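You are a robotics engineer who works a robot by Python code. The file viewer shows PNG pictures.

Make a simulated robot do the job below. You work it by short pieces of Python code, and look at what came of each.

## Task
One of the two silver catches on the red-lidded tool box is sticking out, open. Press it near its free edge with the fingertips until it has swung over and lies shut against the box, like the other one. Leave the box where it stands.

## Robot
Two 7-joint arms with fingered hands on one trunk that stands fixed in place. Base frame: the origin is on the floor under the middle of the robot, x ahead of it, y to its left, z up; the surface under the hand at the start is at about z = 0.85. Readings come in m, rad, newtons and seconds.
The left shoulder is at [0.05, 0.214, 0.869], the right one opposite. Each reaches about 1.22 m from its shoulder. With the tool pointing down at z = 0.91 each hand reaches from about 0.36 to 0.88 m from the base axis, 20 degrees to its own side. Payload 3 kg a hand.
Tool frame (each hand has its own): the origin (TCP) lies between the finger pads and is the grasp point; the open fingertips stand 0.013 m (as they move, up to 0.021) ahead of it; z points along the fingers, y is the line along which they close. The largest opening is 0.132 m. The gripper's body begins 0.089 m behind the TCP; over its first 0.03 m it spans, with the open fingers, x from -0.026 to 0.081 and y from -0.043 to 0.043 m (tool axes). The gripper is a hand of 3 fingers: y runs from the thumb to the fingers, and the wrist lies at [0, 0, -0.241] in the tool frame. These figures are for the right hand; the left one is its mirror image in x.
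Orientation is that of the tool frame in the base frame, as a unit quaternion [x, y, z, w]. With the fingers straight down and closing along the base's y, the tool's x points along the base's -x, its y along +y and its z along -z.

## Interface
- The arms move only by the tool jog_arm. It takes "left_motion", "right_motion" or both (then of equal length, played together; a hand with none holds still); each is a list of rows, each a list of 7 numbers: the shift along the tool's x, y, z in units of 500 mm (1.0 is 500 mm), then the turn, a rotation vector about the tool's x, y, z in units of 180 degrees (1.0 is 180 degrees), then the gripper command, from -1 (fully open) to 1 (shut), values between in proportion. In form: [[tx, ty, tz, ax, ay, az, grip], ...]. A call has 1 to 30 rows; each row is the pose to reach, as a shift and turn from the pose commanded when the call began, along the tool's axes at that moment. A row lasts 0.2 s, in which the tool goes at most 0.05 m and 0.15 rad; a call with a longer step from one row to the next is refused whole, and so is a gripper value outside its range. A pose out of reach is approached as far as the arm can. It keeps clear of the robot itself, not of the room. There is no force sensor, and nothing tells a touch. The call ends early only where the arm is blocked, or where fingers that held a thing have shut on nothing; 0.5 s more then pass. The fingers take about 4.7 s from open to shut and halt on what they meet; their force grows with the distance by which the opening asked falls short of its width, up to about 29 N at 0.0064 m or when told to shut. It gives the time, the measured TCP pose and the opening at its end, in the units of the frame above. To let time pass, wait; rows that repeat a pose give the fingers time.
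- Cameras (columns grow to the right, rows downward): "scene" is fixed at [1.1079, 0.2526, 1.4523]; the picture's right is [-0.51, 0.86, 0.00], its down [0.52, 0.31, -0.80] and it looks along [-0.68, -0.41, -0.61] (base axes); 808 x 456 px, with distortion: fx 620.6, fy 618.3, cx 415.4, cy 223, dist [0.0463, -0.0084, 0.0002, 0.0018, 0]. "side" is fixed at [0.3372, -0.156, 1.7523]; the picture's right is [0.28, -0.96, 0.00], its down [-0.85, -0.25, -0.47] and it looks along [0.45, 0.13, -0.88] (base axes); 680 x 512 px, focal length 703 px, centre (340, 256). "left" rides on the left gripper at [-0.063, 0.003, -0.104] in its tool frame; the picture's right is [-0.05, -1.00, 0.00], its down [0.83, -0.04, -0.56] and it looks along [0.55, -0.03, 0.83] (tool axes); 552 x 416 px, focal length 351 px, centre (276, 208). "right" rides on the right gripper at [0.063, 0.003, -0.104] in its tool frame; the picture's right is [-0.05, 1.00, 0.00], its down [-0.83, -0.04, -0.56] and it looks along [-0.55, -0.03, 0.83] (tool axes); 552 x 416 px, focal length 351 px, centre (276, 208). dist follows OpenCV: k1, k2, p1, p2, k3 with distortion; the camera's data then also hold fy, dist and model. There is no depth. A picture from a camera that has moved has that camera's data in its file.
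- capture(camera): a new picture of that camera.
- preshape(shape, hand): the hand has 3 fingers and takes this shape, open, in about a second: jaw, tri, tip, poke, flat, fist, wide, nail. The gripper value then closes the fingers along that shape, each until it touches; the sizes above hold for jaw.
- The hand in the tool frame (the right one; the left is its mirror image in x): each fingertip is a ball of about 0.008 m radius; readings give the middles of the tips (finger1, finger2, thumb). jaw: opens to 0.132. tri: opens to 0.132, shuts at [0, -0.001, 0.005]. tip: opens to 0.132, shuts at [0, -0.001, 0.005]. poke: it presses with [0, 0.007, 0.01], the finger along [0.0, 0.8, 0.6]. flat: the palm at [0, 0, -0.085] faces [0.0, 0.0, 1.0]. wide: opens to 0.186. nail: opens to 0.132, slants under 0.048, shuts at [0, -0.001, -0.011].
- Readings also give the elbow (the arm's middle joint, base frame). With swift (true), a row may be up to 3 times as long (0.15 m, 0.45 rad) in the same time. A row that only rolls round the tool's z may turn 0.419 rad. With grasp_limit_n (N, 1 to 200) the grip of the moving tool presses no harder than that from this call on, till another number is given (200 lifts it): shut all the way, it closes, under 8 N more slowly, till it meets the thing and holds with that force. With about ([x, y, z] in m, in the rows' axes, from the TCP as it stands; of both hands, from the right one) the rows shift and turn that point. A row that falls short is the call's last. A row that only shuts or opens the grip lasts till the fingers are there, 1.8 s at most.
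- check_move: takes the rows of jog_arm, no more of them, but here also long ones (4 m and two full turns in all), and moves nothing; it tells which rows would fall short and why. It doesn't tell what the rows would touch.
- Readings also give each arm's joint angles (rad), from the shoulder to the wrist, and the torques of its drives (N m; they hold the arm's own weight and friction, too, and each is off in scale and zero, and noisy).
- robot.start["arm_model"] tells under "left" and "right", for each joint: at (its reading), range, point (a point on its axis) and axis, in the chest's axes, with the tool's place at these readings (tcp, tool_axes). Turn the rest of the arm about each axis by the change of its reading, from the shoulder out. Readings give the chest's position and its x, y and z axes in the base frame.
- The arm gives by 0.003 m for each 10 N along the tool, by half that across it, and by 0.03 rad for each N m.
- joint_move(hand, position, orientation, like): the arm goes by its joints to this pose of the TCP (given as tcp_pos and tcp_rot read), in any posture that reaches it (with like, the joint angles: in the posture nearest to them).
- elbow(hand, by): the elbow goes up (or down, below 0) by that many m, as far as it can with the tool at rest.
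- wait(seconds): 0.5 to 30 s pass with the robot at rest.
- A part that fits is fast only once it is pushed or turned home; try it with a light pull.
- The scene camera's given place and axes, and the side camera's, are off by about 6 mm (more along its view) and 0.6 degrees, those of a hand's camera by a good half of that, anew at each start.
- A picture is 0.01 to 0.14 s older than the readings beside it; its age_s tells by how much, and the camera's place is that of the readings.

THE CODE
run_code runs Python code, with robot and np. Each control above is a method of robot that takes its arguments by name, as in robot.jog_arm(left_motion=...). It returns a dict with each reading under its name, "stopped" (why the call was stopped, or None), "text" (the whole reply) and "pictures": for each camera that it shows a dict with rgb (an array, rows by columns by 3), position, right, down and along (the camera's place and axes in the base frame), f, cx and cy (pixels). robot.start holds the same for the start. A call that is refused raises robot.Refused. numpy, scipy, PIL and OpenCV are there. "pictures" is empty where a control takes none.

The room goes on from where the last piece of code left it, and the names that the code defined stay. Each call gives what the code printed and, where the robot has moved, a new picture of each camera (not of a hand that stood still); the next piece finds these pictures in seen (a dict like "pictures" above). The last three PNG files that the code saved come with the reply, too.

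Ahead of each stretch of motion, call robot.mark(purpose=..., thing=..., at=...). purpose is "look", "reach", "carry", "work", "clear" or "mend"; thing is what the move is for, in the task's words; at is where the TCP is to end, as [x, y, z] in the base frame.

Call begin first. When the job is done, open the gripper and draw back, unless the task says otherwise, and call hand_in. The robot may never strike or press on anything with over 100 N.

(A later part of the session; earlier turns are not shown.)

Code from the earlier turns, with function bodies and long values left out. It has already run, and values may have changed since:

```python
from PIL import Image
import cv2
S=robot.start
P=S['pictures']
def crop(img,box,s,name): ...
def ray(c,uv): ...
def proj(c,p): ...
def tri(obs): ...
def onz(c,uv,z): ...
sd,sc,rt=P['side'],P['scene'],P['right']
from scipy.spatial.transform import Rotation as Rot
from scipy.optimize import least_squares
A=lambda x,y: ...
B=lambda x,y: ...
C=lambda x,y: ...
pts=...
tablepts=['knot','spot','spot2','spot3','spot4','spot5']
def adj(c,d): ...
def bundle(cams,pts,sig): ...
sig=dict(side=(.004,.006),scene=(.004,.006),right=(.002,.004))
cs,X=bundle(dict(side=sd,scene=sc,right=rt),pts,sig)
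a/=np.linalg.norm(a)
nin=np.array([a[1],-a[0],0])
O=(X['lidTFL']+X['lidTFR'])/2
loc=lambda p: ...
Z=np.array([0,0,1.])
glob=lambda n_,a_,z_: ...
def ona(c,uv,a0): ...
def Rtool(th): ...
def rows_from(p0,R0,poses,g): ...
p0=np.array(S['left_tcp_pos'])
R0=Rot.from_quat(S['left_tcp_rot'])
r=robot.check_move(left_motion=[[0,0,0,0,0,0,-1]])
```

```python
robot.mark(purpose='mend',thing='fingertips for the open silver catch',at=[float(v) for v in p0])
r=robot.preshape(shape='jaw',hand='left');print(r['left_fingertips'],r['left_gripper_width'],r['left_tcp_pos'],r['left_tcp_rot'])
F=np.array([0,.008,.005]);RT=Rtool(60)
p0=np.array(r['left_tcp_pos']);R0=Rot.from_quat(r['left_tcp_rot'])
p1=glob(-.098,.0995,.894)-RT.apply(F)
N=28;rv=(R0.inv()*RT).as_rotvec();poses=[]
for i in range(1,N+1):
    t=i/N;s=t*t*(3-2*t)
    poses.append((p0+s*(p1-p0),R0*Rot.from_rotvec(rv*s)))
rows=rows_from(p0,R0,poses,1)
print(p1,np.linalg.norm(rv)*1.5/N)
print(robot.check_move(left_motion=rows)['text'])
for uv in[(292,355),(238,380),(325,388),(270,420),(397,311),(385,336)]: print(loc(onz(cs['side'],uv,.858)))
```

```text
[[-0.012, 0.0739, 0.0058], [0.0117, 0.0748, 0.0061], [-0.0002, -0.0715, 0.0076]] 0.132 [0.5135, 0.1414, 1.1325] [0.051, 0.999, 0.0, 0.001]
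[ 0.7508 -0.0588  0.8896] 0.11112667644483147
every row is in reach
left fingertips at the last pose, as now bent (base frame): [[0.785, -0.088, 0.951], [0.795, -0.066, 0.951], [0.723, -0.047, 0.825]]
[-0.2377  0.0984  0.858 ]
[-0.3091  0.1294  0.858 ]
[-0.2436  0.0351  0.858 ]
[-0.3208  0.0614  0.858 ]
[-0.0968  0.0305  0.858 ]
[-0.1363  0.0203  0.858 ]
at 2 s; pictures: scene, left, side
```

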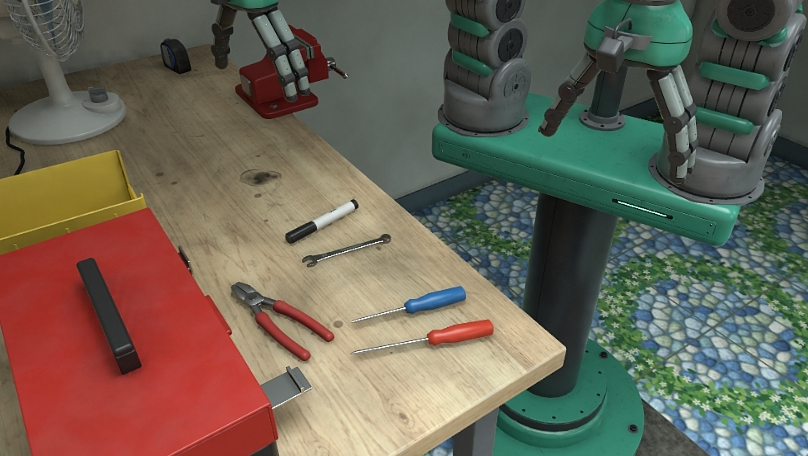

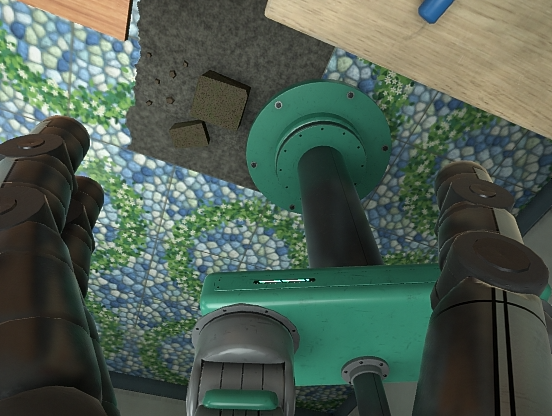

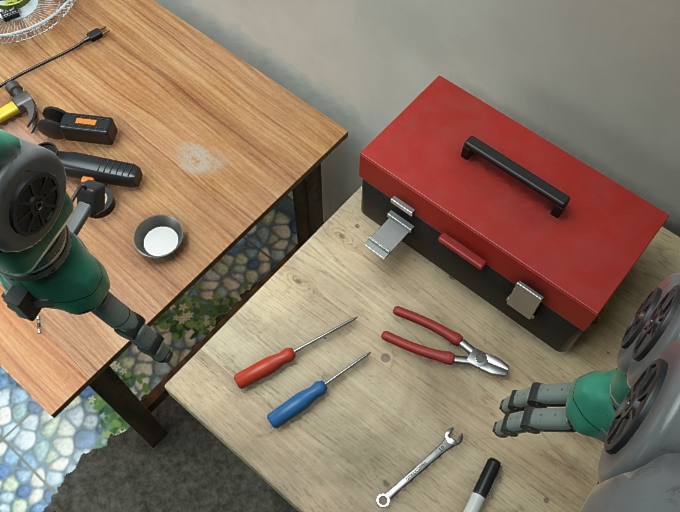

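```python
N=30;poses=[]
for i in range(1,N+1):
    t=i/N;s=t*t*(3-2*t)
    poses.append((p0+s*(p1-p0),R0*Rot.from_rotvec(rv*s)))
robot.mark(purpose='reach',thing='open silver catch of the tool box',at=[float(v) for v in p1])
r=robot.jog_arm(left_motion=rows_from(p0,R0,poses,1));print(r['text'],r['stopped'])
def tips(r):
    R=Rot.from_quat(r['left_tcp_rot']);return [np.array(r['left_tcp_pos'])+R.apply(t) for t in r['left_fingertips']]
print([loc(t) for t in tips(r)],(RT.inv()*Rot.from_quat(r['left_tcp_rot'])).as_rotvec())
r1=r
```

```text
time_s: 8.8
left_tcp_pos: [0.7509, -0.0596, 0.8896]
left_tcp_rot: [0.727, 0.473, 0.273, 0.417]
left_gripper_width: 0.0002
left_shape: jaw
left_fingertips: [[-0.0125, 0.0033, 0.004], [0.012, 0.0029, 0.0043], [0.0005, -0.0054, 0.0023]]
left_joint angles: [-0.129, 0.197, -0.456, 0.508, -0.185, -0.23, 0.913]
left_joint torques: [0.11, -18.06, 4.18, -3.13, 1.03, -0.51, 0.07]
left_elbow: [0.3592, -0.0086, 1.2125]
right_tcp_pos: [0.5374, -0.3291, 1.1084]
right_tcp_rot: [0.051, 0.999, 0.0, 0.0]
right_gripper_width: 0.132
right_shape: jaw
right_fingertips: [[0.0118, 0.0733, 0.0047], [-0.0124, 0.0731, 0.0047], [-0.0009, -0.0753, 0.0037]]
right_joint angles: [0.347, 0.089, -0.08, 0.325, 0.155, 0.524, -1.773]
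right_joint torques: [-0.85, -13.06, 1.78, -4.96, -0.03, 0.02, -0.02]
right_elbow: [0.3037, -0.2574, 1.454]
left joints allow a turn about the tool's z of: [4.189, -4.189]
chest position: [0.0003, 0.0006, 0.9538]
chest axes: [[1.0, 0.0, 0.0], [0.0, 1.0, 0.0], [0.0, 0.0, 1.0]] None
[array([-0.1008,  0.0863,  0.8904]), array([-0.1008,  0.1108,  0.89  ]), array([-0.1067,  0.0993,  0.8838])] [0.0041 0.0036 0.0008]
at 9 s; pictures: scene, left, side
```

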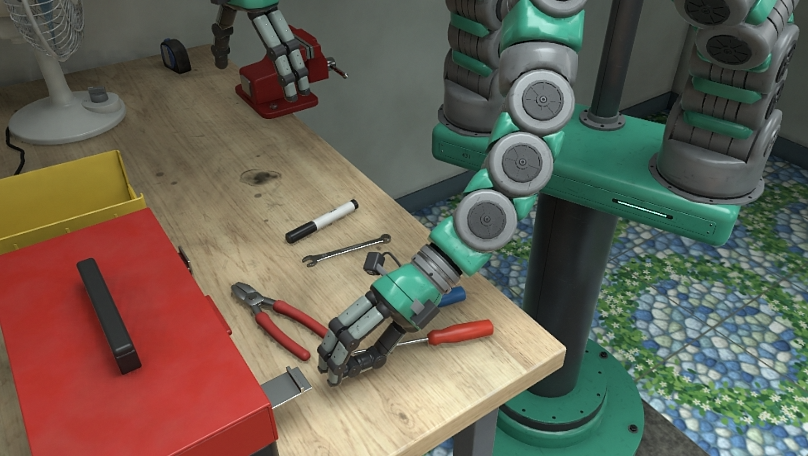

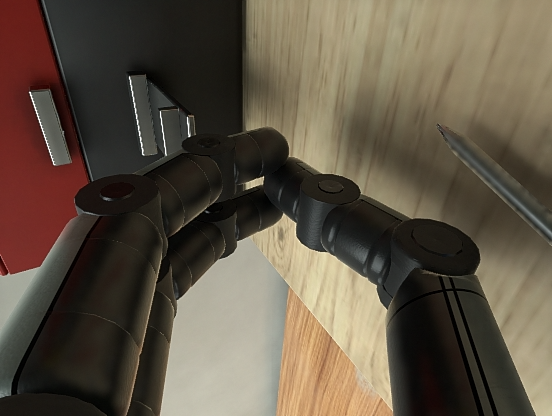

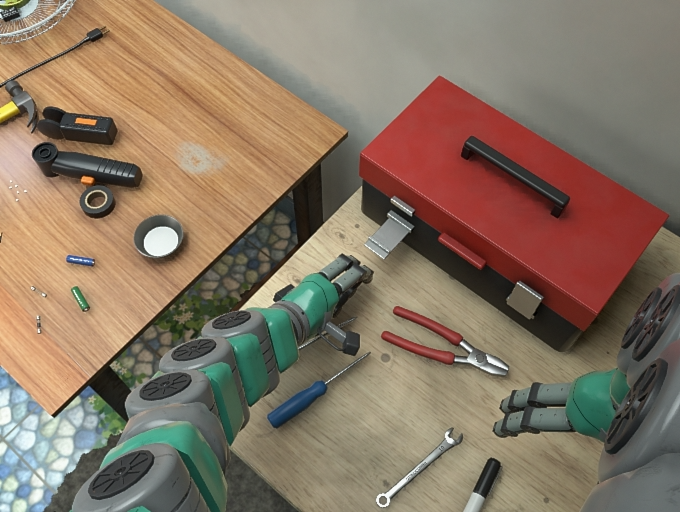

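```python
P1=dict(seen)
lf=P1['left'];print({k:v for k,v in lf.items() if k!='rgb'})
crop(lf['rgb'],(0,50,300,280),4,'a.png')
crop(P1['scene']['rgb'],(250,270,450,420),6,'b.png')
crop(P1['side']['rgb'],(280,190,430,340),7,'c.png')
for n in['tipL','tipR','ribL','ribR','lidBFL','sdr']:print(n,proj(lf,X[n]))
for t in tips(r):print(proj(lf,t),proj(cs['scene'],t),proj(cs['side'],t))
Rc=Rot.from_quat(r['left_tcp_rot']);pc=np.array(r['left_tcp_pos'])
def ontoolx(c,uv,x,Rc,pc):
    o,d=ray(c,uv);o=Rc.inv().apply(o-pc);d=Rc.inv().apply(d);return o+d*(x-o[0])/d[0]
for nm,uv,x in[('fDIP',(207,142),-.021),('fPIP',(116,192),-.023),('tDIP',(331,186),-.009),('tPIP',(437,240),-.011)]:
    q=ontoolx(lf,uv,x,Rc,pc);print(nm,q,loc(pc+Rc.apply(q)))
Rs=Rot.from_quat(S['left_tcp_rot']);ps=np.array(S['left_tcp_pos'])
for nm,uv,x in[('fDIP',(17,146),-.021),('tDIP',(510,197),-.009),('tPIP',(540,255),-.011)]:
    print(nm,ontoolx(P['left'],uv,x,Rs,ps))
```

```text
{'position': array([ 0.646 , -0.0813,  0.9443]), 'right': array([-0.4832,  0.1587, -0.861 ]), 'down': array([-0.1213,  0.9618,  0.2453]), 'along': array([ 0.867 ,  0.223 , -0.4455]), 'f': 350.6, 'cx': 276.0, 'cy': 208.0, 'age_s': 0.029}
tipL [202.8934 189.3431]
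tipR [196.3338 111.8498]
ribL [179.3934 182.4101]
ribR [170.1015 105.0585]
lidBFL [113.5348 242.4255]
sdr [445.9813 119.377 ]
[267.5505 153.764 ] [328.8282 360.9413] [364.5643 279.2018]
[266.0835 213.9328] [339.3409 375.1749] [350.7013 268.9714]
[290.9102 191.0977] [339.2614 369.7321] [354.3452 278.766 ]
fDIP [-0.021   0.0209 -0.0083] [-0.1025  0.0778  0.9118]
fPIP [-0.023   0.0343 -0.0406] [-0.1237  0.0756  0.9397]
tDIP [-0.009  -0.0166 -0.0096] [-0.1226  0.0898  0.8801]
tPIP [-0.011  -0.0383 -0.0371] [-0.1572  0.0877  0.8752]
fDIP [-0.021   0.0736 -0.0133]
tDIP [-0.009  -0.0754 -0.0085]
tPIP [-0.011  -0.0645 -0.0395]
at 9 s; pictures: a.png, b.png, c.png
```

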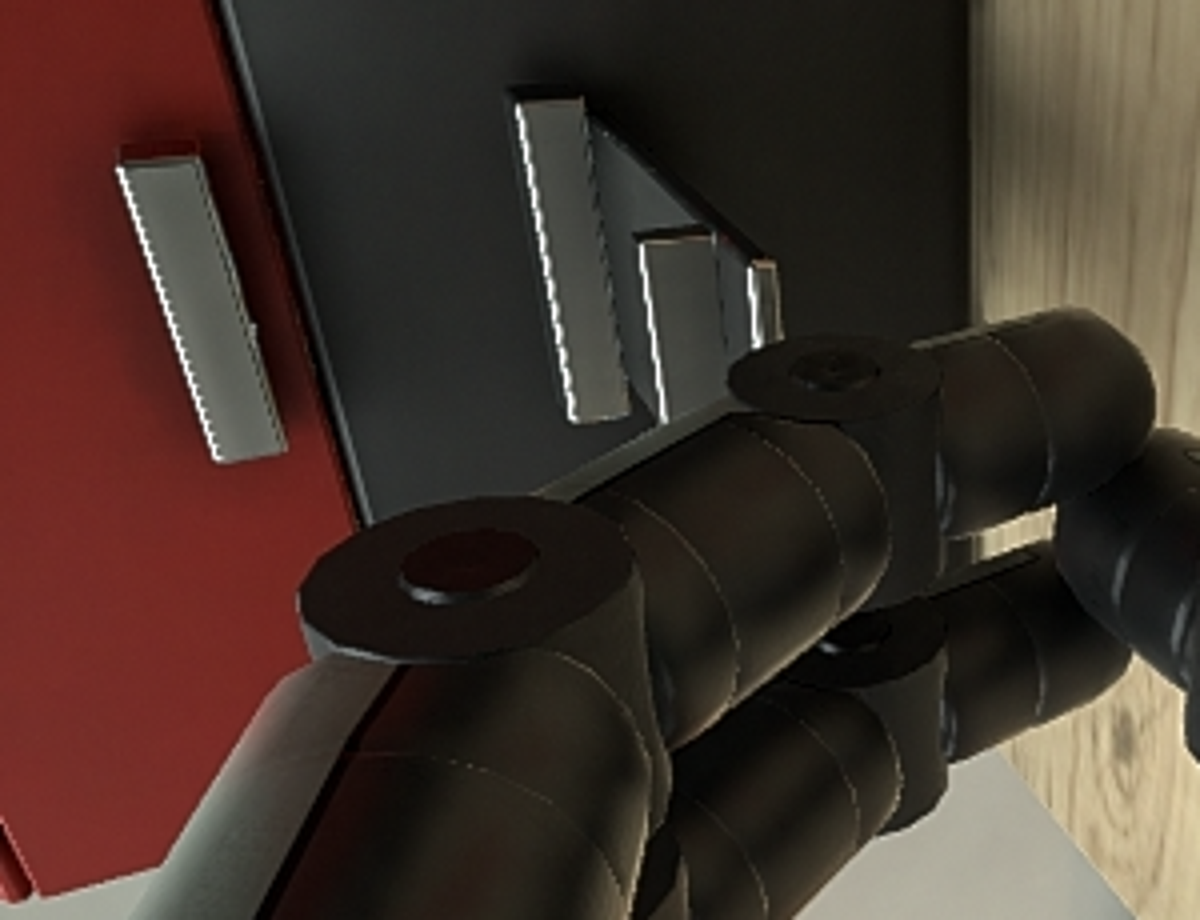

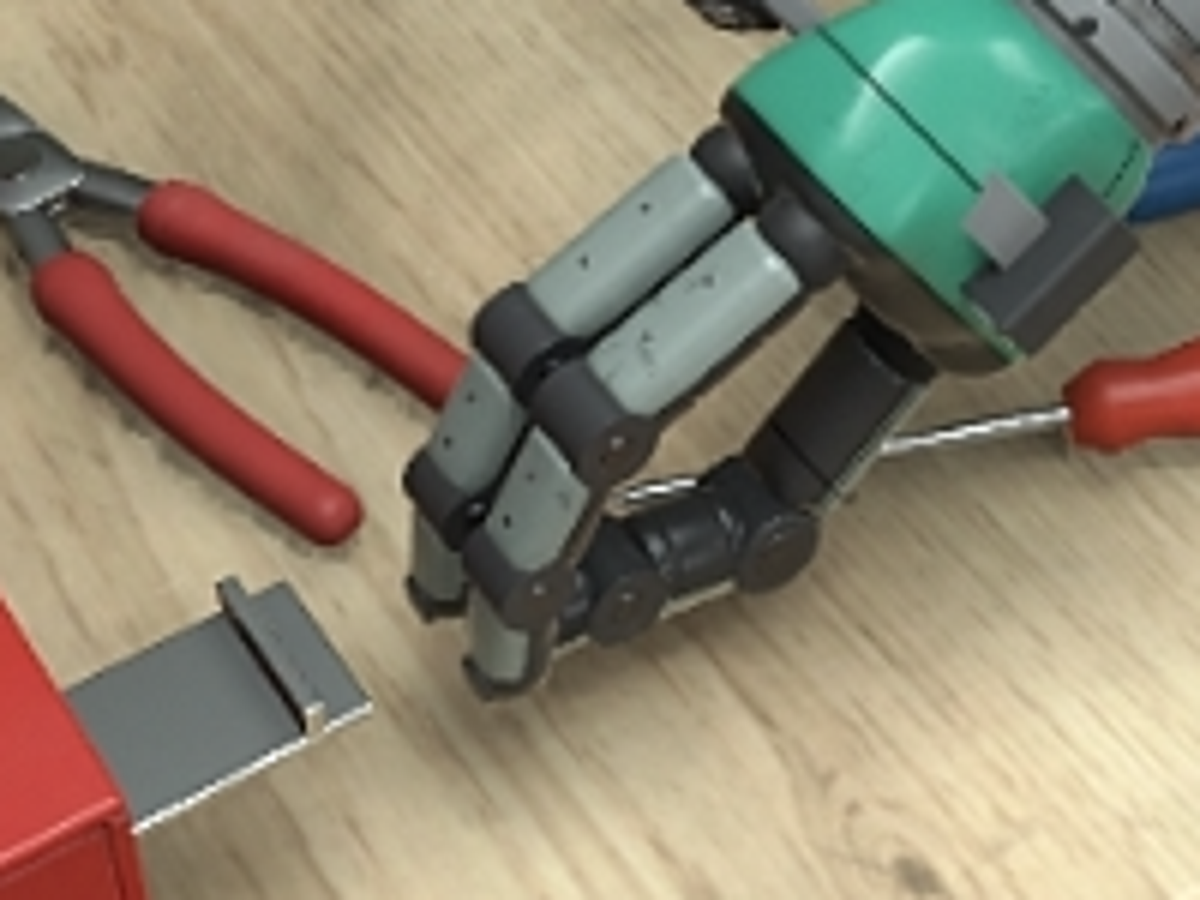

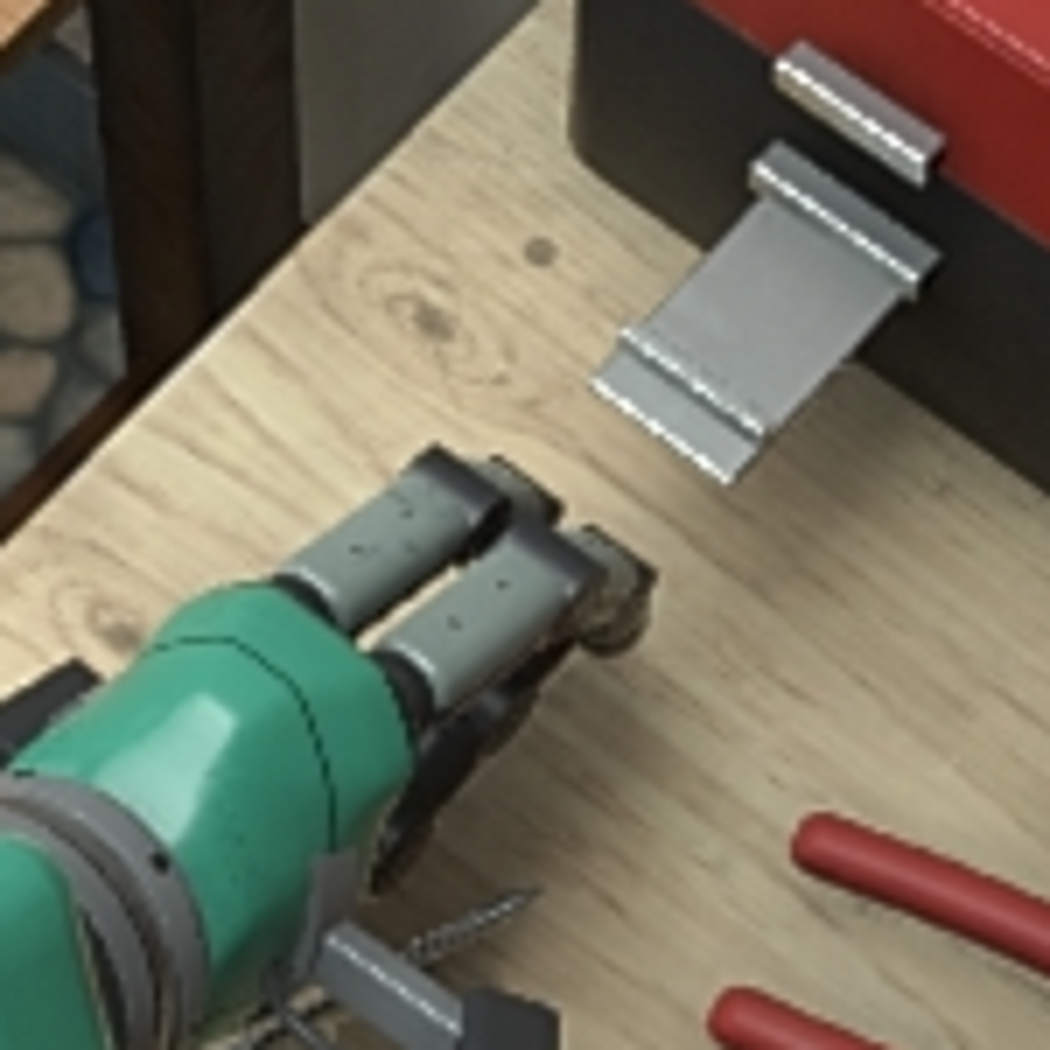

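```python
pts2={k:dict(v) for k,v in pts.items()}
pts2['tipR']['left']=(188.5,116);pts2['ribR']['left']=(160.5,110.5);pts2['sdr']['left']=(437,124)
pts2['hR']=dict(left=(129.5,75.8),side=(411,230));pts2['hL']=dict(left=(143.3,155),side=(388,213.8))
pts2['kR']=dict(left=(30,91.8),side=(412.2,213.2));pts2['kL']=dict(left=(54.5,165),side=(391.2,199.2))
pts2['lidTFL']['left']=(6,274)
sig['left']=(.0012,.004)
cs2,X2=bundle(dict(side=sd,scene=sc,right=rt,left=lf),pts2,sig)
for n in X2: print(n,loc(X2[n]),[np.round(proj(cs2[k],X2[n])-uv,1) for k,uv in pts2[n].items()])
def overlay(c,img,box,s,name,balls):
    im=Image.fromarray(img).crop(box); im=np.array(im.resize((im.width*s,im.height*s),Image.BICUBIC))
    im=(255*(im/255.)**.6).astype(np.uint8)
    for p,rad in balls:
        d=p-c['position'];d/=np.linalg.norm(d);e1=np.cross(d,[0,0,1]);e1/=np.linalg.norm(e1);e2=np.cross(d,e1)
        q=np.array([(proj(c,p+rad*(np.cos(t)*e1+np.sin(t)*e2))-box[:2])*s for t in np.linspace(0,6.283,40)])
        cv2.polylines(im,[q.astype(np.int32)],True,(0,255,255),1)
    Image.fromarray(im).save(name)
bl=[(t,.008) for t in tips(r1)]
overlay(cs2['left'],lf['rgb'],(0,80,360,300),3,'a.png',bl)
overlay(cs2['scene'],P1['scene']['rgb'],(280,320,400,410),8,'b.png',bl)
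overlay(cs2['side'],P1['side']['rgb'],(320,220,410,310),10,'c.png',bl)
```

```text
cost 9.552197315381568 table 0.8487473754858017
[[ 0.0007 -0.0003 -0.0016 -0.0012 -0.0027 -0.0012]
 [-0.0036  0.0022  0.0004  0.0036  0.0027  0.0039]
 [ 0.0005  0.0004  0.0025 -0.0009 -0.0033 -0.0004]
 [ 0.0001 -0.0003 -0.0007  0.0022  0.0018 -0.0033]]
lidTFL [-0.0012  0.1794  0.9938] [array([-0.5, -0.1]), array([ 0., -0.]), array([-0. , -0.2])]
lidTFR [-0.0005 -0.1776  0.9945] [array([0.1, 0.2]), array([-0.1,  0. ]), array([0.1, 0.1])]
lidTBR [ 0.1739 -0.1772  0.9954] [array([-0.2, -0. ]), array([-0.2,  0. ])]
lidBFR [-0.0022 -0.1789  0.944 ] [array([-0.1,  0. ]), array([-0.1,  0. ])]
lidBFL [-0.0018  0.18    0.9422] [array([ 0.1, -0. ]), array([0.1, 0. ])]
cTL [-0.0133 -0.0816  0.9686] [array([0.1, 0.1]), array([-0. ,  0.1]), array([0.1, 0.1])]
cTR [-0.0128 -0.1161  0.9687] [array([-0.1, -0.1]), array([ 0.3, -0.4]), array([-0.6, -0.3])]
cBL [-0.0171 -0.0833  0.9121] [array([-0.2,  0.1]), array([-0.1,  0.2])]
cBR [-0.0147 -0.1176  0.9091] [array([ 0., -0.]), array([ 0., -0.])]
tipL [-0.0655  0.1171  0.9042] [array([ 0.1, -0. ]), array([0.1, 0. ])]
tipR [-0.0651  0.0825  0.9041] [array([0. , 0.2]), array([-0.1,  0.1]), array([-0.,  0.])]
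ribL [-0.0549  0.1174  0.9113] [array([ 0.2, -0.1]), array([0.1, 0. ])]
ribR [-0.055   0.0825  0.9118] [array([ 0.1, -0.3]), array([ 0.2, -0.1]), array([ 0., -0.])]
knot [-0.1566  0.0033  0.8487] [array([-0.1, -0. ]), array([-0.1, -0. ])]
spot [-0.1726 -0.2616  0.8486] [array([ 0.1, -0.3]), array([ 0.1, -0.2]), array([-0. , -0.1])]
spot2 [-0.2842 -0.0991  0.849 ] [array([-0. ,  0.2]), array([-0.1,  0.4])]
spot3 [-0.1875  0.0845  0.8487] [array([ 0.1, -0.1]), array([ 0.1, -0.1])]
spot4 [-0.1904 -0.3349  0.8488] [array([0.1, 0. ]), array([-0.,  0.])]
spot5 [-0.0862 -0.4525  0.8488] [array([0.1, 0.1]), array([-0.1,  0.1])]
pivot [-0.0802 -0.0956  0.8622] [array([0.4, 0. ]), array([0.5, 0.2]), array([0. , 0.2])]
wr1 [-0.1753 -0.1221  0.8506] [array([0.2, 0.2]), array([-0.2,  0.1]), array([ 0.3, -0. ])]
wr2 [-0.174  -0.135   0.8517] [array([-0.4, -0.1]), array([-0.1, -0.1]), array([-0.2,  0. ])]
ring [-0.3031 -0.1088  0.8538] [array([-0.1,  0. ]), array([-0.2, -0. ])]
sdb [-0.1671  0.0207  0.8612] [array([ 0.1, -0. ]), array([0.1, 0. ])]
sdr [-0.1394  0.0664  0.8618] [array([-0., -0.]), array([-0.2, -0.1]), array([0., 0.])]
hR [-0.01    0.0795  0.9136] [array([-0. ,  0.1]), array([0.2, 0.1])]
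hL [-0.0102  0.1203  0.9137] [array([-0., -0.]), array([-0.1, -0. ])]
kR [-0.01    0.0829  0.9547] [array([ 0., -0.]), array([-0.1, -0.1])]
kL [-0.0106  0.1173  0.9547] [array([0. , 0.1]), array([0.1, 0. ])]
at 9 s; pictures: a.png, b.png, c.png
```

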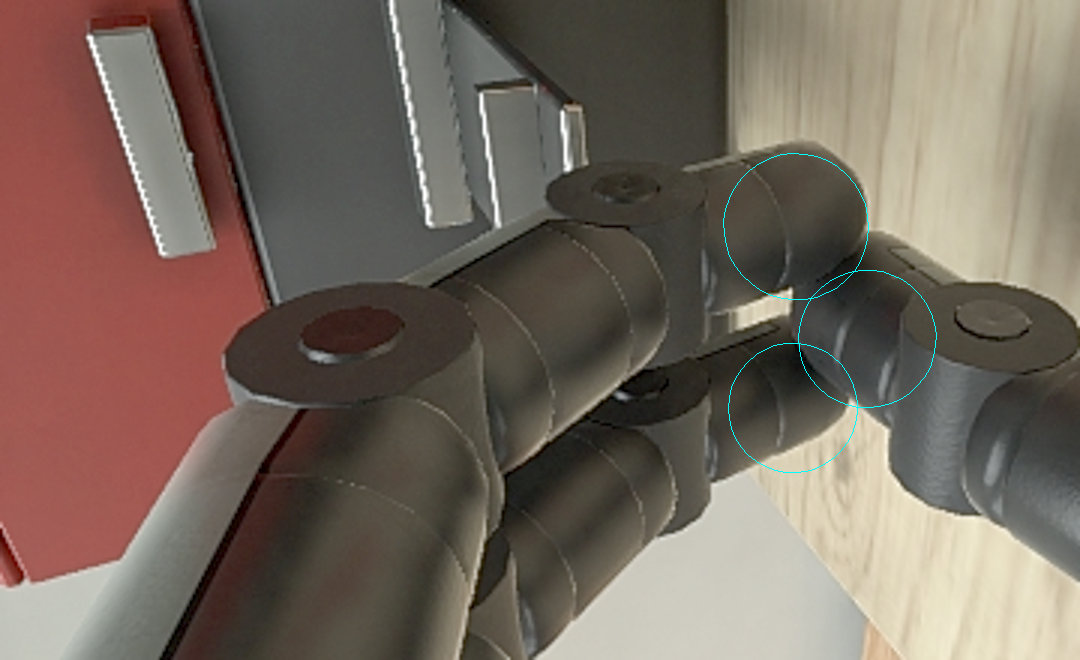

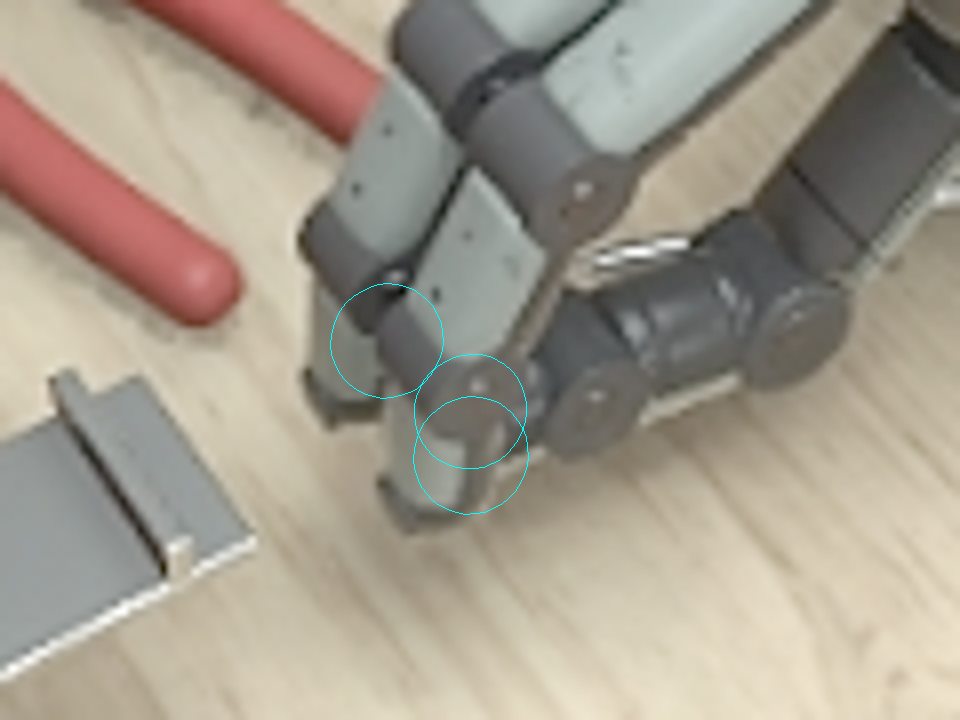

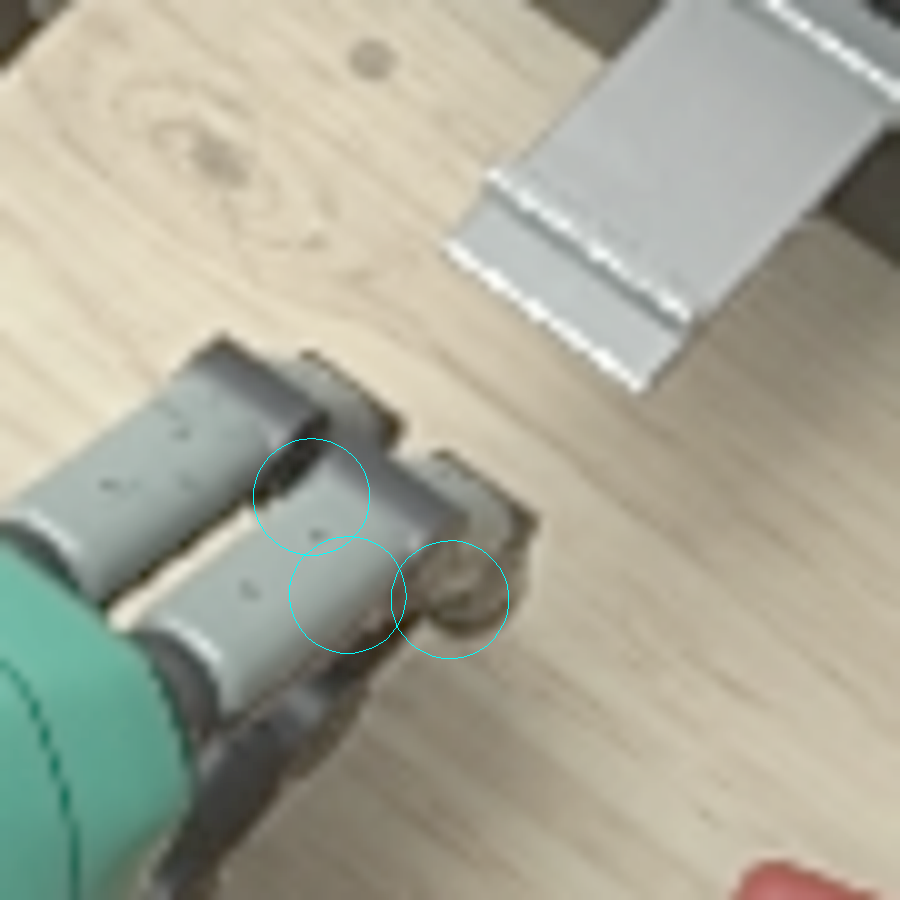

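```python
for s_,c_ in[((373.5,272.2),(317.9,367.5)),((364.5,265.3),(321.5,373.2)),((360.1,262.2),(327.3,380.5)),((350.8,255.3),(331.5,386.5))]:
    p,e=tri([(cs2['side'],s_),(cs2['scene'],c_)]);print(loc(p),e[0])
OFF=0.003*nin   # picture place = robot reading + OFF
RR=RT*Rot.from_rotvec([0,0,-np.pi/2]);T=np.array([-.0122,.003,.004])
print(RR.as_matrix().T@np.c_[nin,a,Z])
def tcp_for(n_,z_,a_=.098,R=None):
    R=RR if R is None else R
    return glob(n_,a_,z_)-OFF-R.apply(T)
def seg(p,q,r0,r1,n=8): return [(np.array(p)+(np.array(q)-p)*t,r0+(r1-r0)*t) for t in np.linspace(0,1,n)]
hand=[]
for x in(-.012,.012):
    hand+=seg([x,.003,.004],[x,.021,-.008],.0085,.009)+seg([x,.021,-.008],[x,.034,-.04],.009,.012)+seg([x,.034,-.04],[x,.03,-.09],.012,.012)
hand+=seg([0,-.005,.002],[0,-.019,-.011],.0085,.009)+seg([0,-.019,-.011],[0,-.038,-.037],.009,.013)+seg([0,-.038,-.037],[0,-.03,-.09],.013,.013)
HP=np.array([h[0] for h in hand]);HR=np.array([h[1] for h in hand])
plate=np.array([glob(-.010-.0553*t,aa,.911-.008*t) for t in np.linspace(0,1,20) for aa in np.linspace(.0825,.1175,12)])
sdp=np.array([glob(-.139-.17*t,.066+.06*t,.862) for t in np.linspace(0,1,60)]);sdR=np.where(np.linspace(0,1,60)>.55,.013,.003)
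def clear(p,R):
    Q=p+OFF+R.apply(HP)
    return np.array([(np.linalg.norm(Q[:,None]-plate,axis=2)-HR[:,None]).min()-.001,(np.linalg.norm(Q[:,None]-sdp,axis=2)-HR[:,None]-sdR).min(),(Q[:,2]-HR).min()-.849])
p2=tcp_for(-.066,.888)
ss=lambda t:(lambda u:u*u*(3-2*u))(np.clip(t,0,1))
w=np.array([.05,.11,.145,.145,.145,.145,.145,.145,.145,.145,.125,.085,.041,0,0,0]);roll=np.cumsum(w)/w.sum()*np.pi/2
N=len(w);poses=[]
for i in range(N):
    t=(i+1)/N;d=p2-p1
    p=p1+d*[1,1,0]*ss(t**1.6)+d*[0,0,1]*ss((t-.25)/.6)
    R=RT*Rot.from_rotvec([0,0,-roll[i]]);poses.append((p,R));print(i,loc(p+OFF+R.apply(T)),clear(p,R))
rows=rows_from(p1,RT,poses,1)
print(robot.check_move(left_motion=rows+rows_from(p1,RT,[(tcp_for(-.05,.93),RR),(tcp_for(-.018,.96),RR)],1))['text'])
```

```text
[-0.086   0.0855  0.8914] 0.0016298364773393607
[-0.0857  0.0994  0.8954] 0.0002696003033531861
[-0.086   0.1088  0.8924] 0.0012620306054317435
[-0.0861  0.123   0.8965] 0.0006827866937252615
[[-0.5    0.    -0.866]
 [ 0.     1.     0.   ]
 [ 0.866 -0.    -0.5  ]]
0 [-0.0981  0.0875  0.8907] [0.0238 0.012  0.0132]
1 [-0.0973  0.0879  0.8918] [0.023  0.0089 0.0136]
2 [-0.0962  0.0887  0.8932] [0.022  0.0058 0.0147]
3 [-0.0949  0.0897  0.8945] [0.0208 0.0042 0.0164]
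4 [-0.0934  0.0908  0.8953] [0.0195 0.0041 0.0185]
5 [-0.0915  0.092   0.8955] [0.0178 0.0051 0.0206]
6 [-0.0893  0.0933  0.895 ] [0.0159 0.007  0.0213]
7 [-0.0868  0.0946  0.8942] [0.0139 0.0093 0.0187]
8 [-0.084   0.096   0.8929] [0.0119 0.0128 0.0161]
9 [-0.0809  0.0973  0.8915] [0.0101 0.0175 0.0137]
10 [-0.0777  0.0984  0.8901] [0.0086 0.0224 0.0118]
11 [-0.0745  0.0989  0.8888] [0.0076 0.0263 0.0104]
12 [-0.0714  0.0989  0.8881] [0.0066 0.0289 0.0097]
13 [-0.0687  0.0984  0.888 ] [0.0052 0.0301 0.0095]
14 [-0.0667  0.0981  0.888 ] [0.0042 0.0311 0.0095]
15 [-0.066  0.098  0.888] [0.0038 0.0315 0.0095]
every row is in reach
left fingertips at the last pose, as now bent (base frame): [[0.829, -0.096, 0.96], [0.818, -0.091, 0.939], [0.819, -0.1, 0.95]]
at 9 s; pictures: scene, side
```

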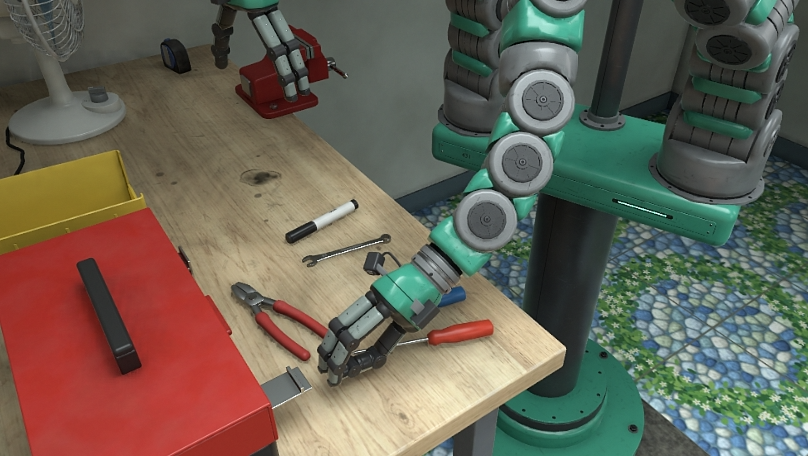

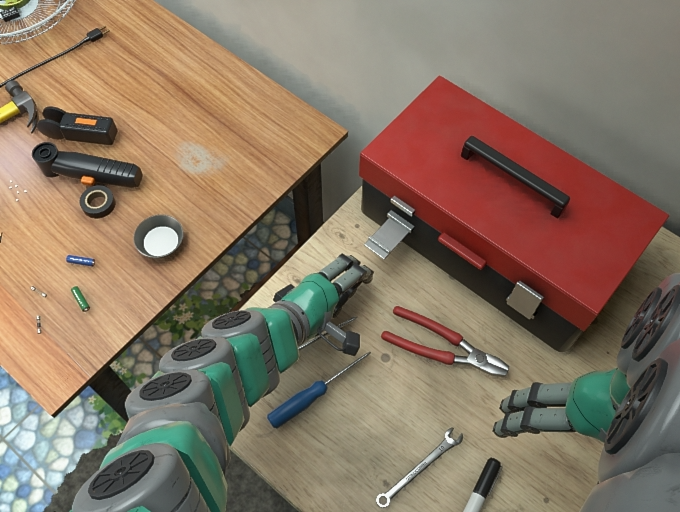

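```python
cams=dict(side=sd,scene=sc,right=rt,left=lf);cn=list(cams);names=list(pts2)
sig=dict(side=(.005,.007),scene=(.005,.007),right=(.003,.004),left=(.003,.004))
# tool features: (x centre, sign of half width, feature index, camera, pixel)
tf=[(-.012,-1,0,'left',(208.5,142)),(.012,1,0,'scene',(340,369)),(.012,-1,0,'left',(213,207.5)),
    (-.012,-1,1,'left',(117.5,190.5)),(.012,1,1,'scene',(352.8,344)),
    (0,-1,2,'left',(331,186)),(0,1,2,'scene',(354.5,370.4)),
    (0,-1,3,'left',(437,240)),(0,1,3,'scene',(379.5,361.5)),
    (-.012,-1,4,'side',(373.5,272.2)),(-.012,1,4,'side',(364.5,265.3)),(.012,-1,4,'side',(360.1,262.2)),(.012,1,4,'side',(350.8,255.3)),
    (-.012,-1,4,'scene',(317.9,367.5)),(-.012,1,4,'scene',(321.5,373.2)),(.012,-1,4,'scene',(327.3,380.5)),(.012,1,4,'scene',(331.5,386.5))]
f0=np.array([[.009,.021,-.008],[.011,.034,-.04],[.009,-.017,-.01],[.011,-.038,-.037],[.007,.006,.012]])
x0=np.concatenate([np.zeros(24),f0.ravel()]+[X2[n] for n in names]+[[.85]])
def un(x): return {k:adj(cams[k],x[6*i:6*i+6]) for i,k in enumerate(cn)},x[24:39].reshape(5,3),dict(zip(names,x[39:-1].reshape(-1,3)))
def res(x):
    c,f,Xx=un(x);q=[]
    for n in names:
        for k,uv in pts2[n].items(): q+=list((proj(c[k],Xx[n])-uv)/(.5 if k!='left' else 1))
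    for xc,sg,i,k,uv in tf: q+=list((proj(c[k],pc+Rc.apply([xc+sg*f[i,0],f[i,1],f[i,2]]))-uv)/(1.5 if (i==4 or k=='left') else .7))
    q+=list((proj(c['left'],tips(r1)[0])-(265.3,153.5))/2.5)
    for i,k in enumerate(cn): q+=list(x[6*i:6*i+3]/sig[k][0])+list(x[6*i+3:6*i+6]/sig[k][1])
    for n in tablepts: q.append((Xx[n][2]-x[-1])/.0005)
    return np.array(q)
s=least_squares(res,x0);cs3,f3,X3=un(s.x);print(s.cost,s.x[-1]);print(s.x[:24].reshape(4,6));print(f3)
for n in['lidTFL','lidTFR','cTL','cTR','tipL','tipR','ribR','hR','hL','kR','kL','sdr']:print(n,loc(X3[n]),loc(X3[n])-loc(X2[n]))
for xc,sg,i,k,uv in tf: print(i,k,np.round(proj(cs3[k],pc+Rc.apply([xc+sg*f3[i,0],f3[i,1],f3[i,2]]))-uv,1))
overlay(cs3['left'],lf['rgb'],(0,80,360,300),3,'a.png',bl)
overlay(cs3['scene'],P1['scene']['rgb'],(280,320,400,410),8,'b.png',bl)
overlay(cs3['side'],P1['side']['rgb'],(320,220,410,310),10,'c.png',bl)
```

```text
40.75673296007854 0.8469471172569996
[[ 0.0004  0.0006 -0.0014 -0.0021 -0.0028 -0.0021]
 [-0.004   0.0034  0.0018  0.0021 -0.0017  0.0026]
 [ 0.0005  0.0004  0.0025 -0.0017 -0.0023 -0.0013]
 [ 0.0001  0.0003 -0.0005  0.0026  0.0045 -0.0056]]
[[ 0.0077  0.0203 -0.0041]
 [ 0.0079  0.0362 -0.0344]
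 [ 0.0087 -0.0172 -0.0091]
 [ 0.0091 -0.0402 -0.0348]
 [ 0.0065  0.01    0.0171]]
lidTFL [-0.0007  0.1794  0.9933] [ 0.0004  0.0001 -0.0005]
lidTFR [-0.0004 -0.178   0.9941] [ 0.0001 -0.0004 -0.0004]
cTL [-0.0131 -0.0819  0.968 ] [ 0.0002 -0.0003 -0.0006]
cTR [-0.0126 -0.1164  0.9681] [ 0.0002 -0.0003 -0.0006]
tipL [-0.0649  0.1172  0.903 ] [ 0.0006  0.0001 -0.0012]
tipR [-0.0646  0.0829  0.9036] [ 0.0006  0.0004 -0.0005]
ribR [-0.0544  0.0828  0.9113] [ 0.0005  0.0003 -0.0005]
hR [-0.0099  0.0796  0.9133] [ 0.0001  0.0001 -0.0003]
hL [-0.0101  0.1202  0.9134] [ 0.0001 -0.     -0.0003]
kR [-0.0099  0.0829  0.9544] [ 0.0001  0.     -0.0003]
kL [-0.0106  0.1174  0.9544] [ 0.      0.0001 -0.0003]
sdr [-0.1389  0.0671  0.8606] [ 0.0004  0.0007 -0.0012]
0 left [ 0.  -0.2]
0 scene [0.1 0.7]
0 left [-0.4  1.1]
1 left [-0.3  0.6]
1 scene [0.1 0.7]
2 left [-0.5  0.9]
2 scene [0.4 0.7]
3 left [-0.4  0.6]
3 scene [0.3 0.6]
4 side [1.5 3. ]
4 side [3.2 4.5]
4 side [1.3 3. ]
4 side [3.4 4.5]
4 scene [-3. -3.]
4 scene [-1.2 -1.3]
4 scene [-2.4 -2.3]
4 scene [-1.  -0.5]
at 9 s; pictures: a.png, b.png, c.png
```

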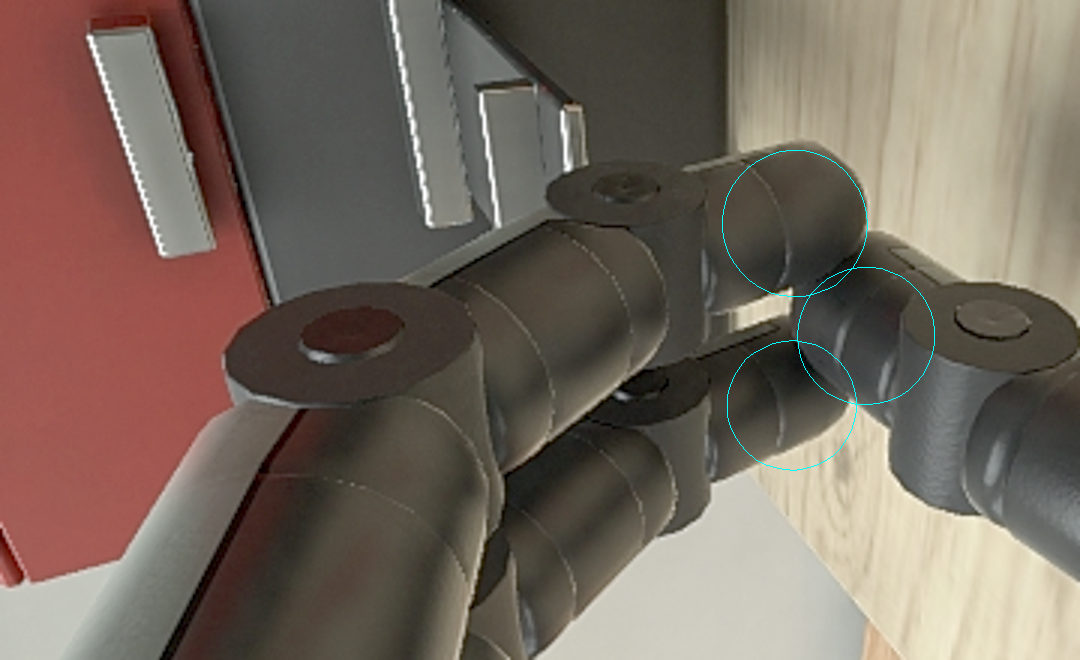

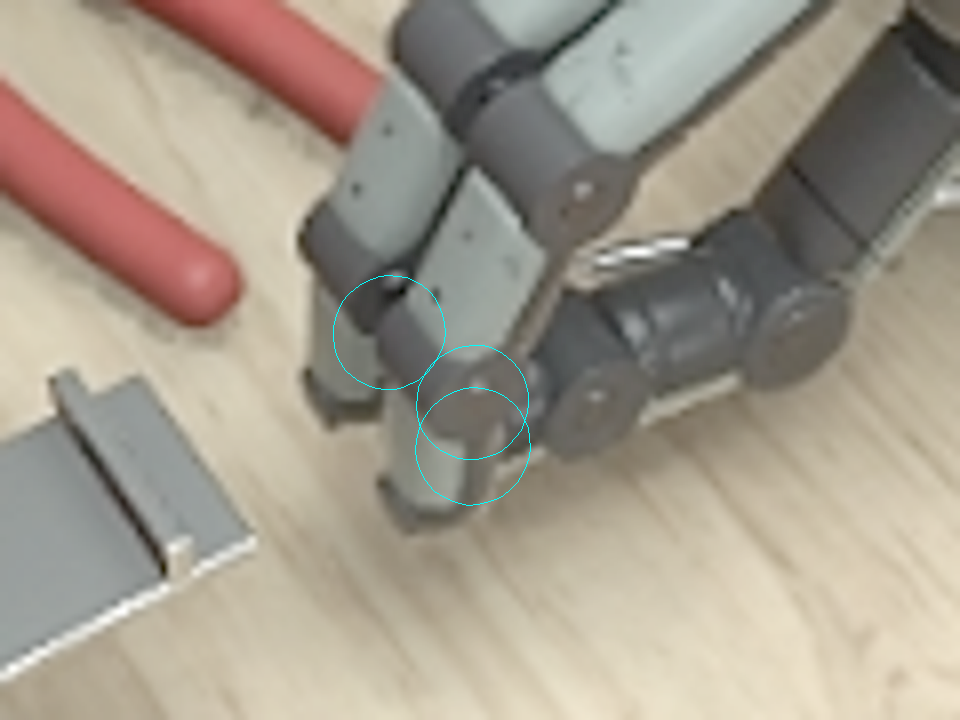

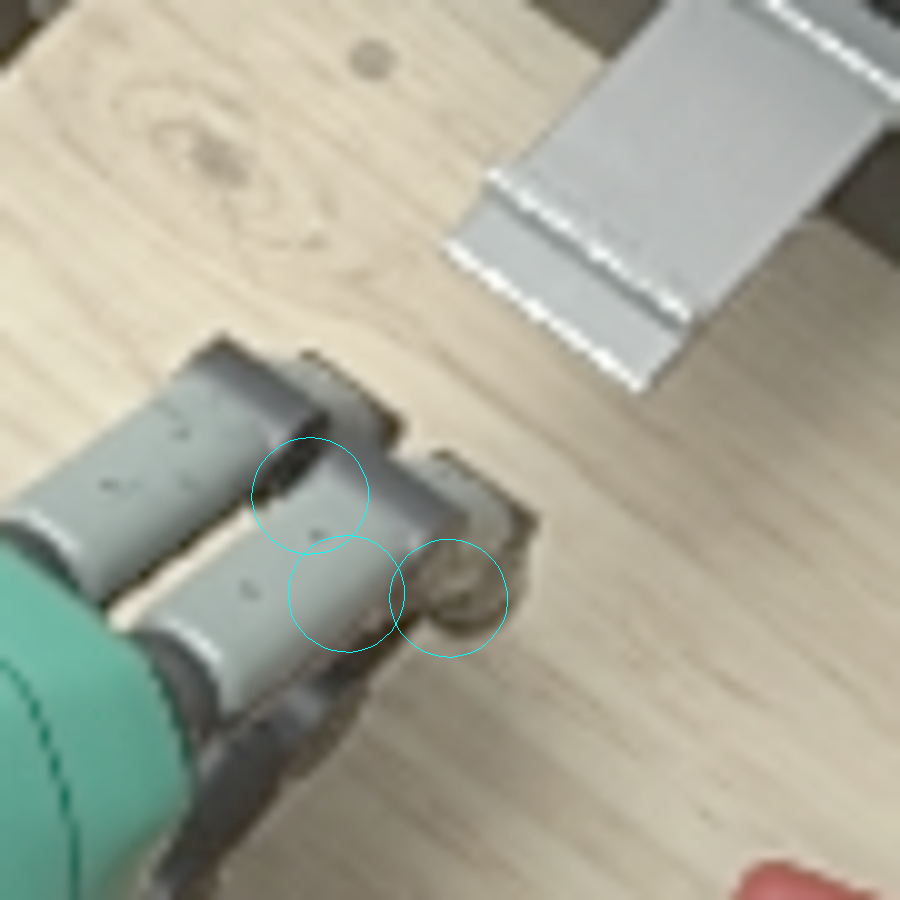

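```python
def res2(y):
    x=y[3:];dh=y[:3]
    c,f,Xx=un(x);c['left']['position']=c['left']['position']+dh;q=[]
    for n in names:
        for k,uv in pts2[n].items(): q+=list((proj(c[k],Xx[n])-uv)/(.5 if k!='left' else 1))
    for xc,sg,i,k,uv in tf: q+=list((proj(c[k],dh+pc+Rc.apply([xc+sg*f[i,0],f[i,1],f[i,2]]))-uv)/(1.5 if (i==4 or k=='left') else .7))
    q+=list((proj(c['left'],dh+tips(r1)[0])-(265.3,153.5))/2.5)
    for i,k in enumerate(cn): q+=list(x[6*i:6*i+3]/sig[k][0])+list(x[6*i+3:6*i+6]/sig[k][1])
    for n in tablepts: q.append((Xx[n][2]-x[-1])/.0005)
    return np.array(q+list(dh/.004))
s1=least_squares(res,s.x,method='lm');print(s1.cost,s1.x[:24].reshape(4,6))
s2=least_squares(res2,np.r_[0,0,0,s.x],method='lm');dh=s2.x[:3];cs4,f4,X4=un(s2.x[3:]);cs4['left']['position']+=dh
print(s2.cost,s2.x[-1],'dh',dh@nin,dh@a,dh[2]);print(s2.x[3:27].reshape(4,6));print(f4)
for n in['lidTFL','lidTFR','cTL','cTR','tipL','tipR','ribR','hR','hL','kR','kL','sdr','knot']:print(n,loc(X4[n]-dh),loc(X4[n]-dh)-loc(X2[n]))
for xc,sg,i,k,uv in tf: print(i,k,np.round(proj(cs4[k],dh+pc+Rc.apply([xc+sg*f4[i,0],f4[i,1],f4[i,2]]))-uv,1))
print({k:(P1[k]['position'],P1[k]['along']) for k in('side','scene')})
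```

```text
40.75673296007848 [[ 0.0004  0.0006 -0.0014 -0.0021 -0.0028 -0.0021]
 [-0.004   0.0034  0.0018  0.0021 -0.0017  0.0026]
 [ 0.0005  0.0004  0.0025 -0.0017 -0.0023 -0.0013]
 [ 0.0001  0.0003 -0.0005  0.0026  0.0045 -0.0056]]
40.29351065930305 0.8448556375975496 dh 0.0011583514179390282 -0.0005903302011350865 -0.0022525671321273915
[[ 0.0003  0.0002 -0.0015 -0.0027 -0.0025 -0.0025]
 [-0.003   0.0034  0.0011  0.0018 -0.0022  0.0025]
 [ 0.0005 -0.0007  0.0014 -0.0023 -0.002  -0.0016]
 [-0.0005  0.0004 -0.0001  0.0025  0.0043 -0.0056]]
[[ 0.0078  0.0204 -0.0046]
 [ 0.0079  0.0363 -0.0349]
 [ 0.0088 -0.0172 -0.0096]
 [ 0.0092 -0.0402 -0.0353]
 [ 0.0065  0.01    0.0167]]
lidTFL [-0.0009  0.1796  0.9938] [ 0.0003  0.0002 -0.    ]
lidTFR [-0.0006 -0.1785  0.9947] [-0.0001 -0.0009  0.0003]
cTL [-0.0133 -0.0822  0.9686] [ 0.     -0.0006 -0.0001]
cTR [-0.0128 -0.1168  0.9687] [-0.     -0.0007 -0.    ]
tipL [-0.0652  0.1173  0.9033] [ 0.0003  0.0001 -0.0009]
tipR [-0.0648  0.0828  0.9039] [ 0.0003  0.0004 -0.0002]
ribR [-0.0547  0.0827  0.9116] [ 0.0003  0.0003 -0.0002]
hR [-0.0101  0.0796  0.9136] [-0.0001  0.0001 -0.    ]
hL [-0.0103  0.1203  0.9137] [-0.0001  0.     -0.    ]
kR [-0.01    0.0828  0.9548] [-0.0001 -0.      0.0001]
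kL [-0.0108  0.1174  0.9548] [-0.0001  0.0001  0.0001]
sdr [-0.1393  0.067   0.8608] [ 0.      0.0006 -0.001 ]
knot [-0.1566  0.0031  0.8471] [ 0.     -0.0001 -0.0016]
0 left [ 0.  -0.1]
0 scene [0.1 0.7]
0 left [-0.4  1.1]
1 left [-0.3  0.6]
1 scene [0.1 0.7]
2 left [-0.5  0.9]
2 scene [0.4 0.7]
3 left [-0.4  0.6]
3 scene [0.3 0.6]
4 side [1.5 3. ]
4 side [3.1 4.5]
4 side [1.3 3. ]
4 side [3.4 4.5]
4 scene [-3. -3.]
4 scene [-1.2 -1.3]
4 scene [-2.4 -2.3]
4 scene [-1.  -0.6]
{'side': (array([ 0.3372, -0.156 ,  1.7523]), array([ 0.4477,  0.1312, -0.8845])), 'scene': (array([1.1079, 0.2526, 1.4523]), array([-0.6826, -0.4088, -0.6057]))}
at 9 s; pictures: none, as the robot has not moved
```

```python
OFF=0.001*nin
p2=tcp_for(-.066,.8875,a_=.096)
poses=[]
for i in range(N):
    t=(i+1)/N;d=p2-p1
    p=p1+d*[1,1,0]*ss(t**1.6)+d*[0,0,1]*ss((t-.25)/.6)+Z*.003*np.sin(np.pi*min(t/.6,1))
    R=RT*Rot.from_rotvec([0,0,-roll[i]]);poses.append((p,R))
print(np.min([clear(p,R) for p,R in poses],axis=0))
robot.mark(purpose='reach',thing='free edge of the open silver catch',at=[float(v) for v in p2])
r=robot.jog_arm(left_motion=rows_from(p1,RT,poses,1));print(r['text'],r['stopped'])
print([loc(t) for t in tips(r)],(RR.inv()*Rot.from_quat(r['left_tcp_rot'])).as_rotvec(),np.array(r['left_tcp_pos'])-p2)
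r2=r
c=robot.capture(camera='scene')['pictures']['scene'];crop(c['rgb'],(240,310,390,430),7,'a.png')
c=robot.capture(camera='side')['pictures']['side'];crop(c['rgb'],(300,180,440,320),7,'b.png')
```

```text
[0.0042 0.0063 0.009 ]
time_s: 12.5
left_tcp_pos: [0.7762, -0.0781, 0.88]
left_tcp_rot: [0.18, 0.848, -0.105, 0.488]
left_gripper_width: 0.0002
left_shape: jaw
left_fingertips: [[-0.0119, 0.0029, 0.0043], [0.0116, 0.0033, 0.0049], [0.0005, -0.0054, 0.0023]]
left_joint angles: [-0.454, 0.237, 0.166, 0.49, -0.063, -0.192, 1.318]
left_joint torques: [-0.88, -17.82, -2.22, -1.54, -0.24, -1.38, 0.09]
left_elbow: [0.4445, 0.1042, 1.2324]
right_tcp_pos: [0.5375, -0.329, 1.1085]
right_tcp_rot: [0.051, 0.999, 0.0, 0.0]
right_gripper_width: 0.132
right_shape: jaw
right_fingertips: [[0.0118, 0.0733, 0.0047], [-0.0124, 0.0731, 0.0047], [-0.0009, -0.0753, 0.0037]]
right_joint angles: [0.347, 0.089, -0.08, 0.325, 0.155, 0.524, -1.773]
right_joint torques: [-1.18, -13.01, 1.74, -4.75, 0.01, 0.07, -0.05]
right_elbow: [0.3037, -0.2574, 1.454]
left joints allow a turn about the tool's z of: [5.76, -2.618]
chest position: [0.0003, 0.0006, 0.9538]
chest axes: [[1.0, 0.0, 0.0], [0.0, 1.0, 0.0], [0.0, 0.0, 1.0]] None
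[array([-0.0656,  0.0951,  0.8881]), array([-0.0769,  0.0955,  0.8675]), array([-0.0736,  0.0868,  0.8784])] [ 0.0023  0.0023 -0.0015] [ 0.0008 -0.0013  0.0011]
at 12 s; pictures: scene, left, side, a.png, b.png
```

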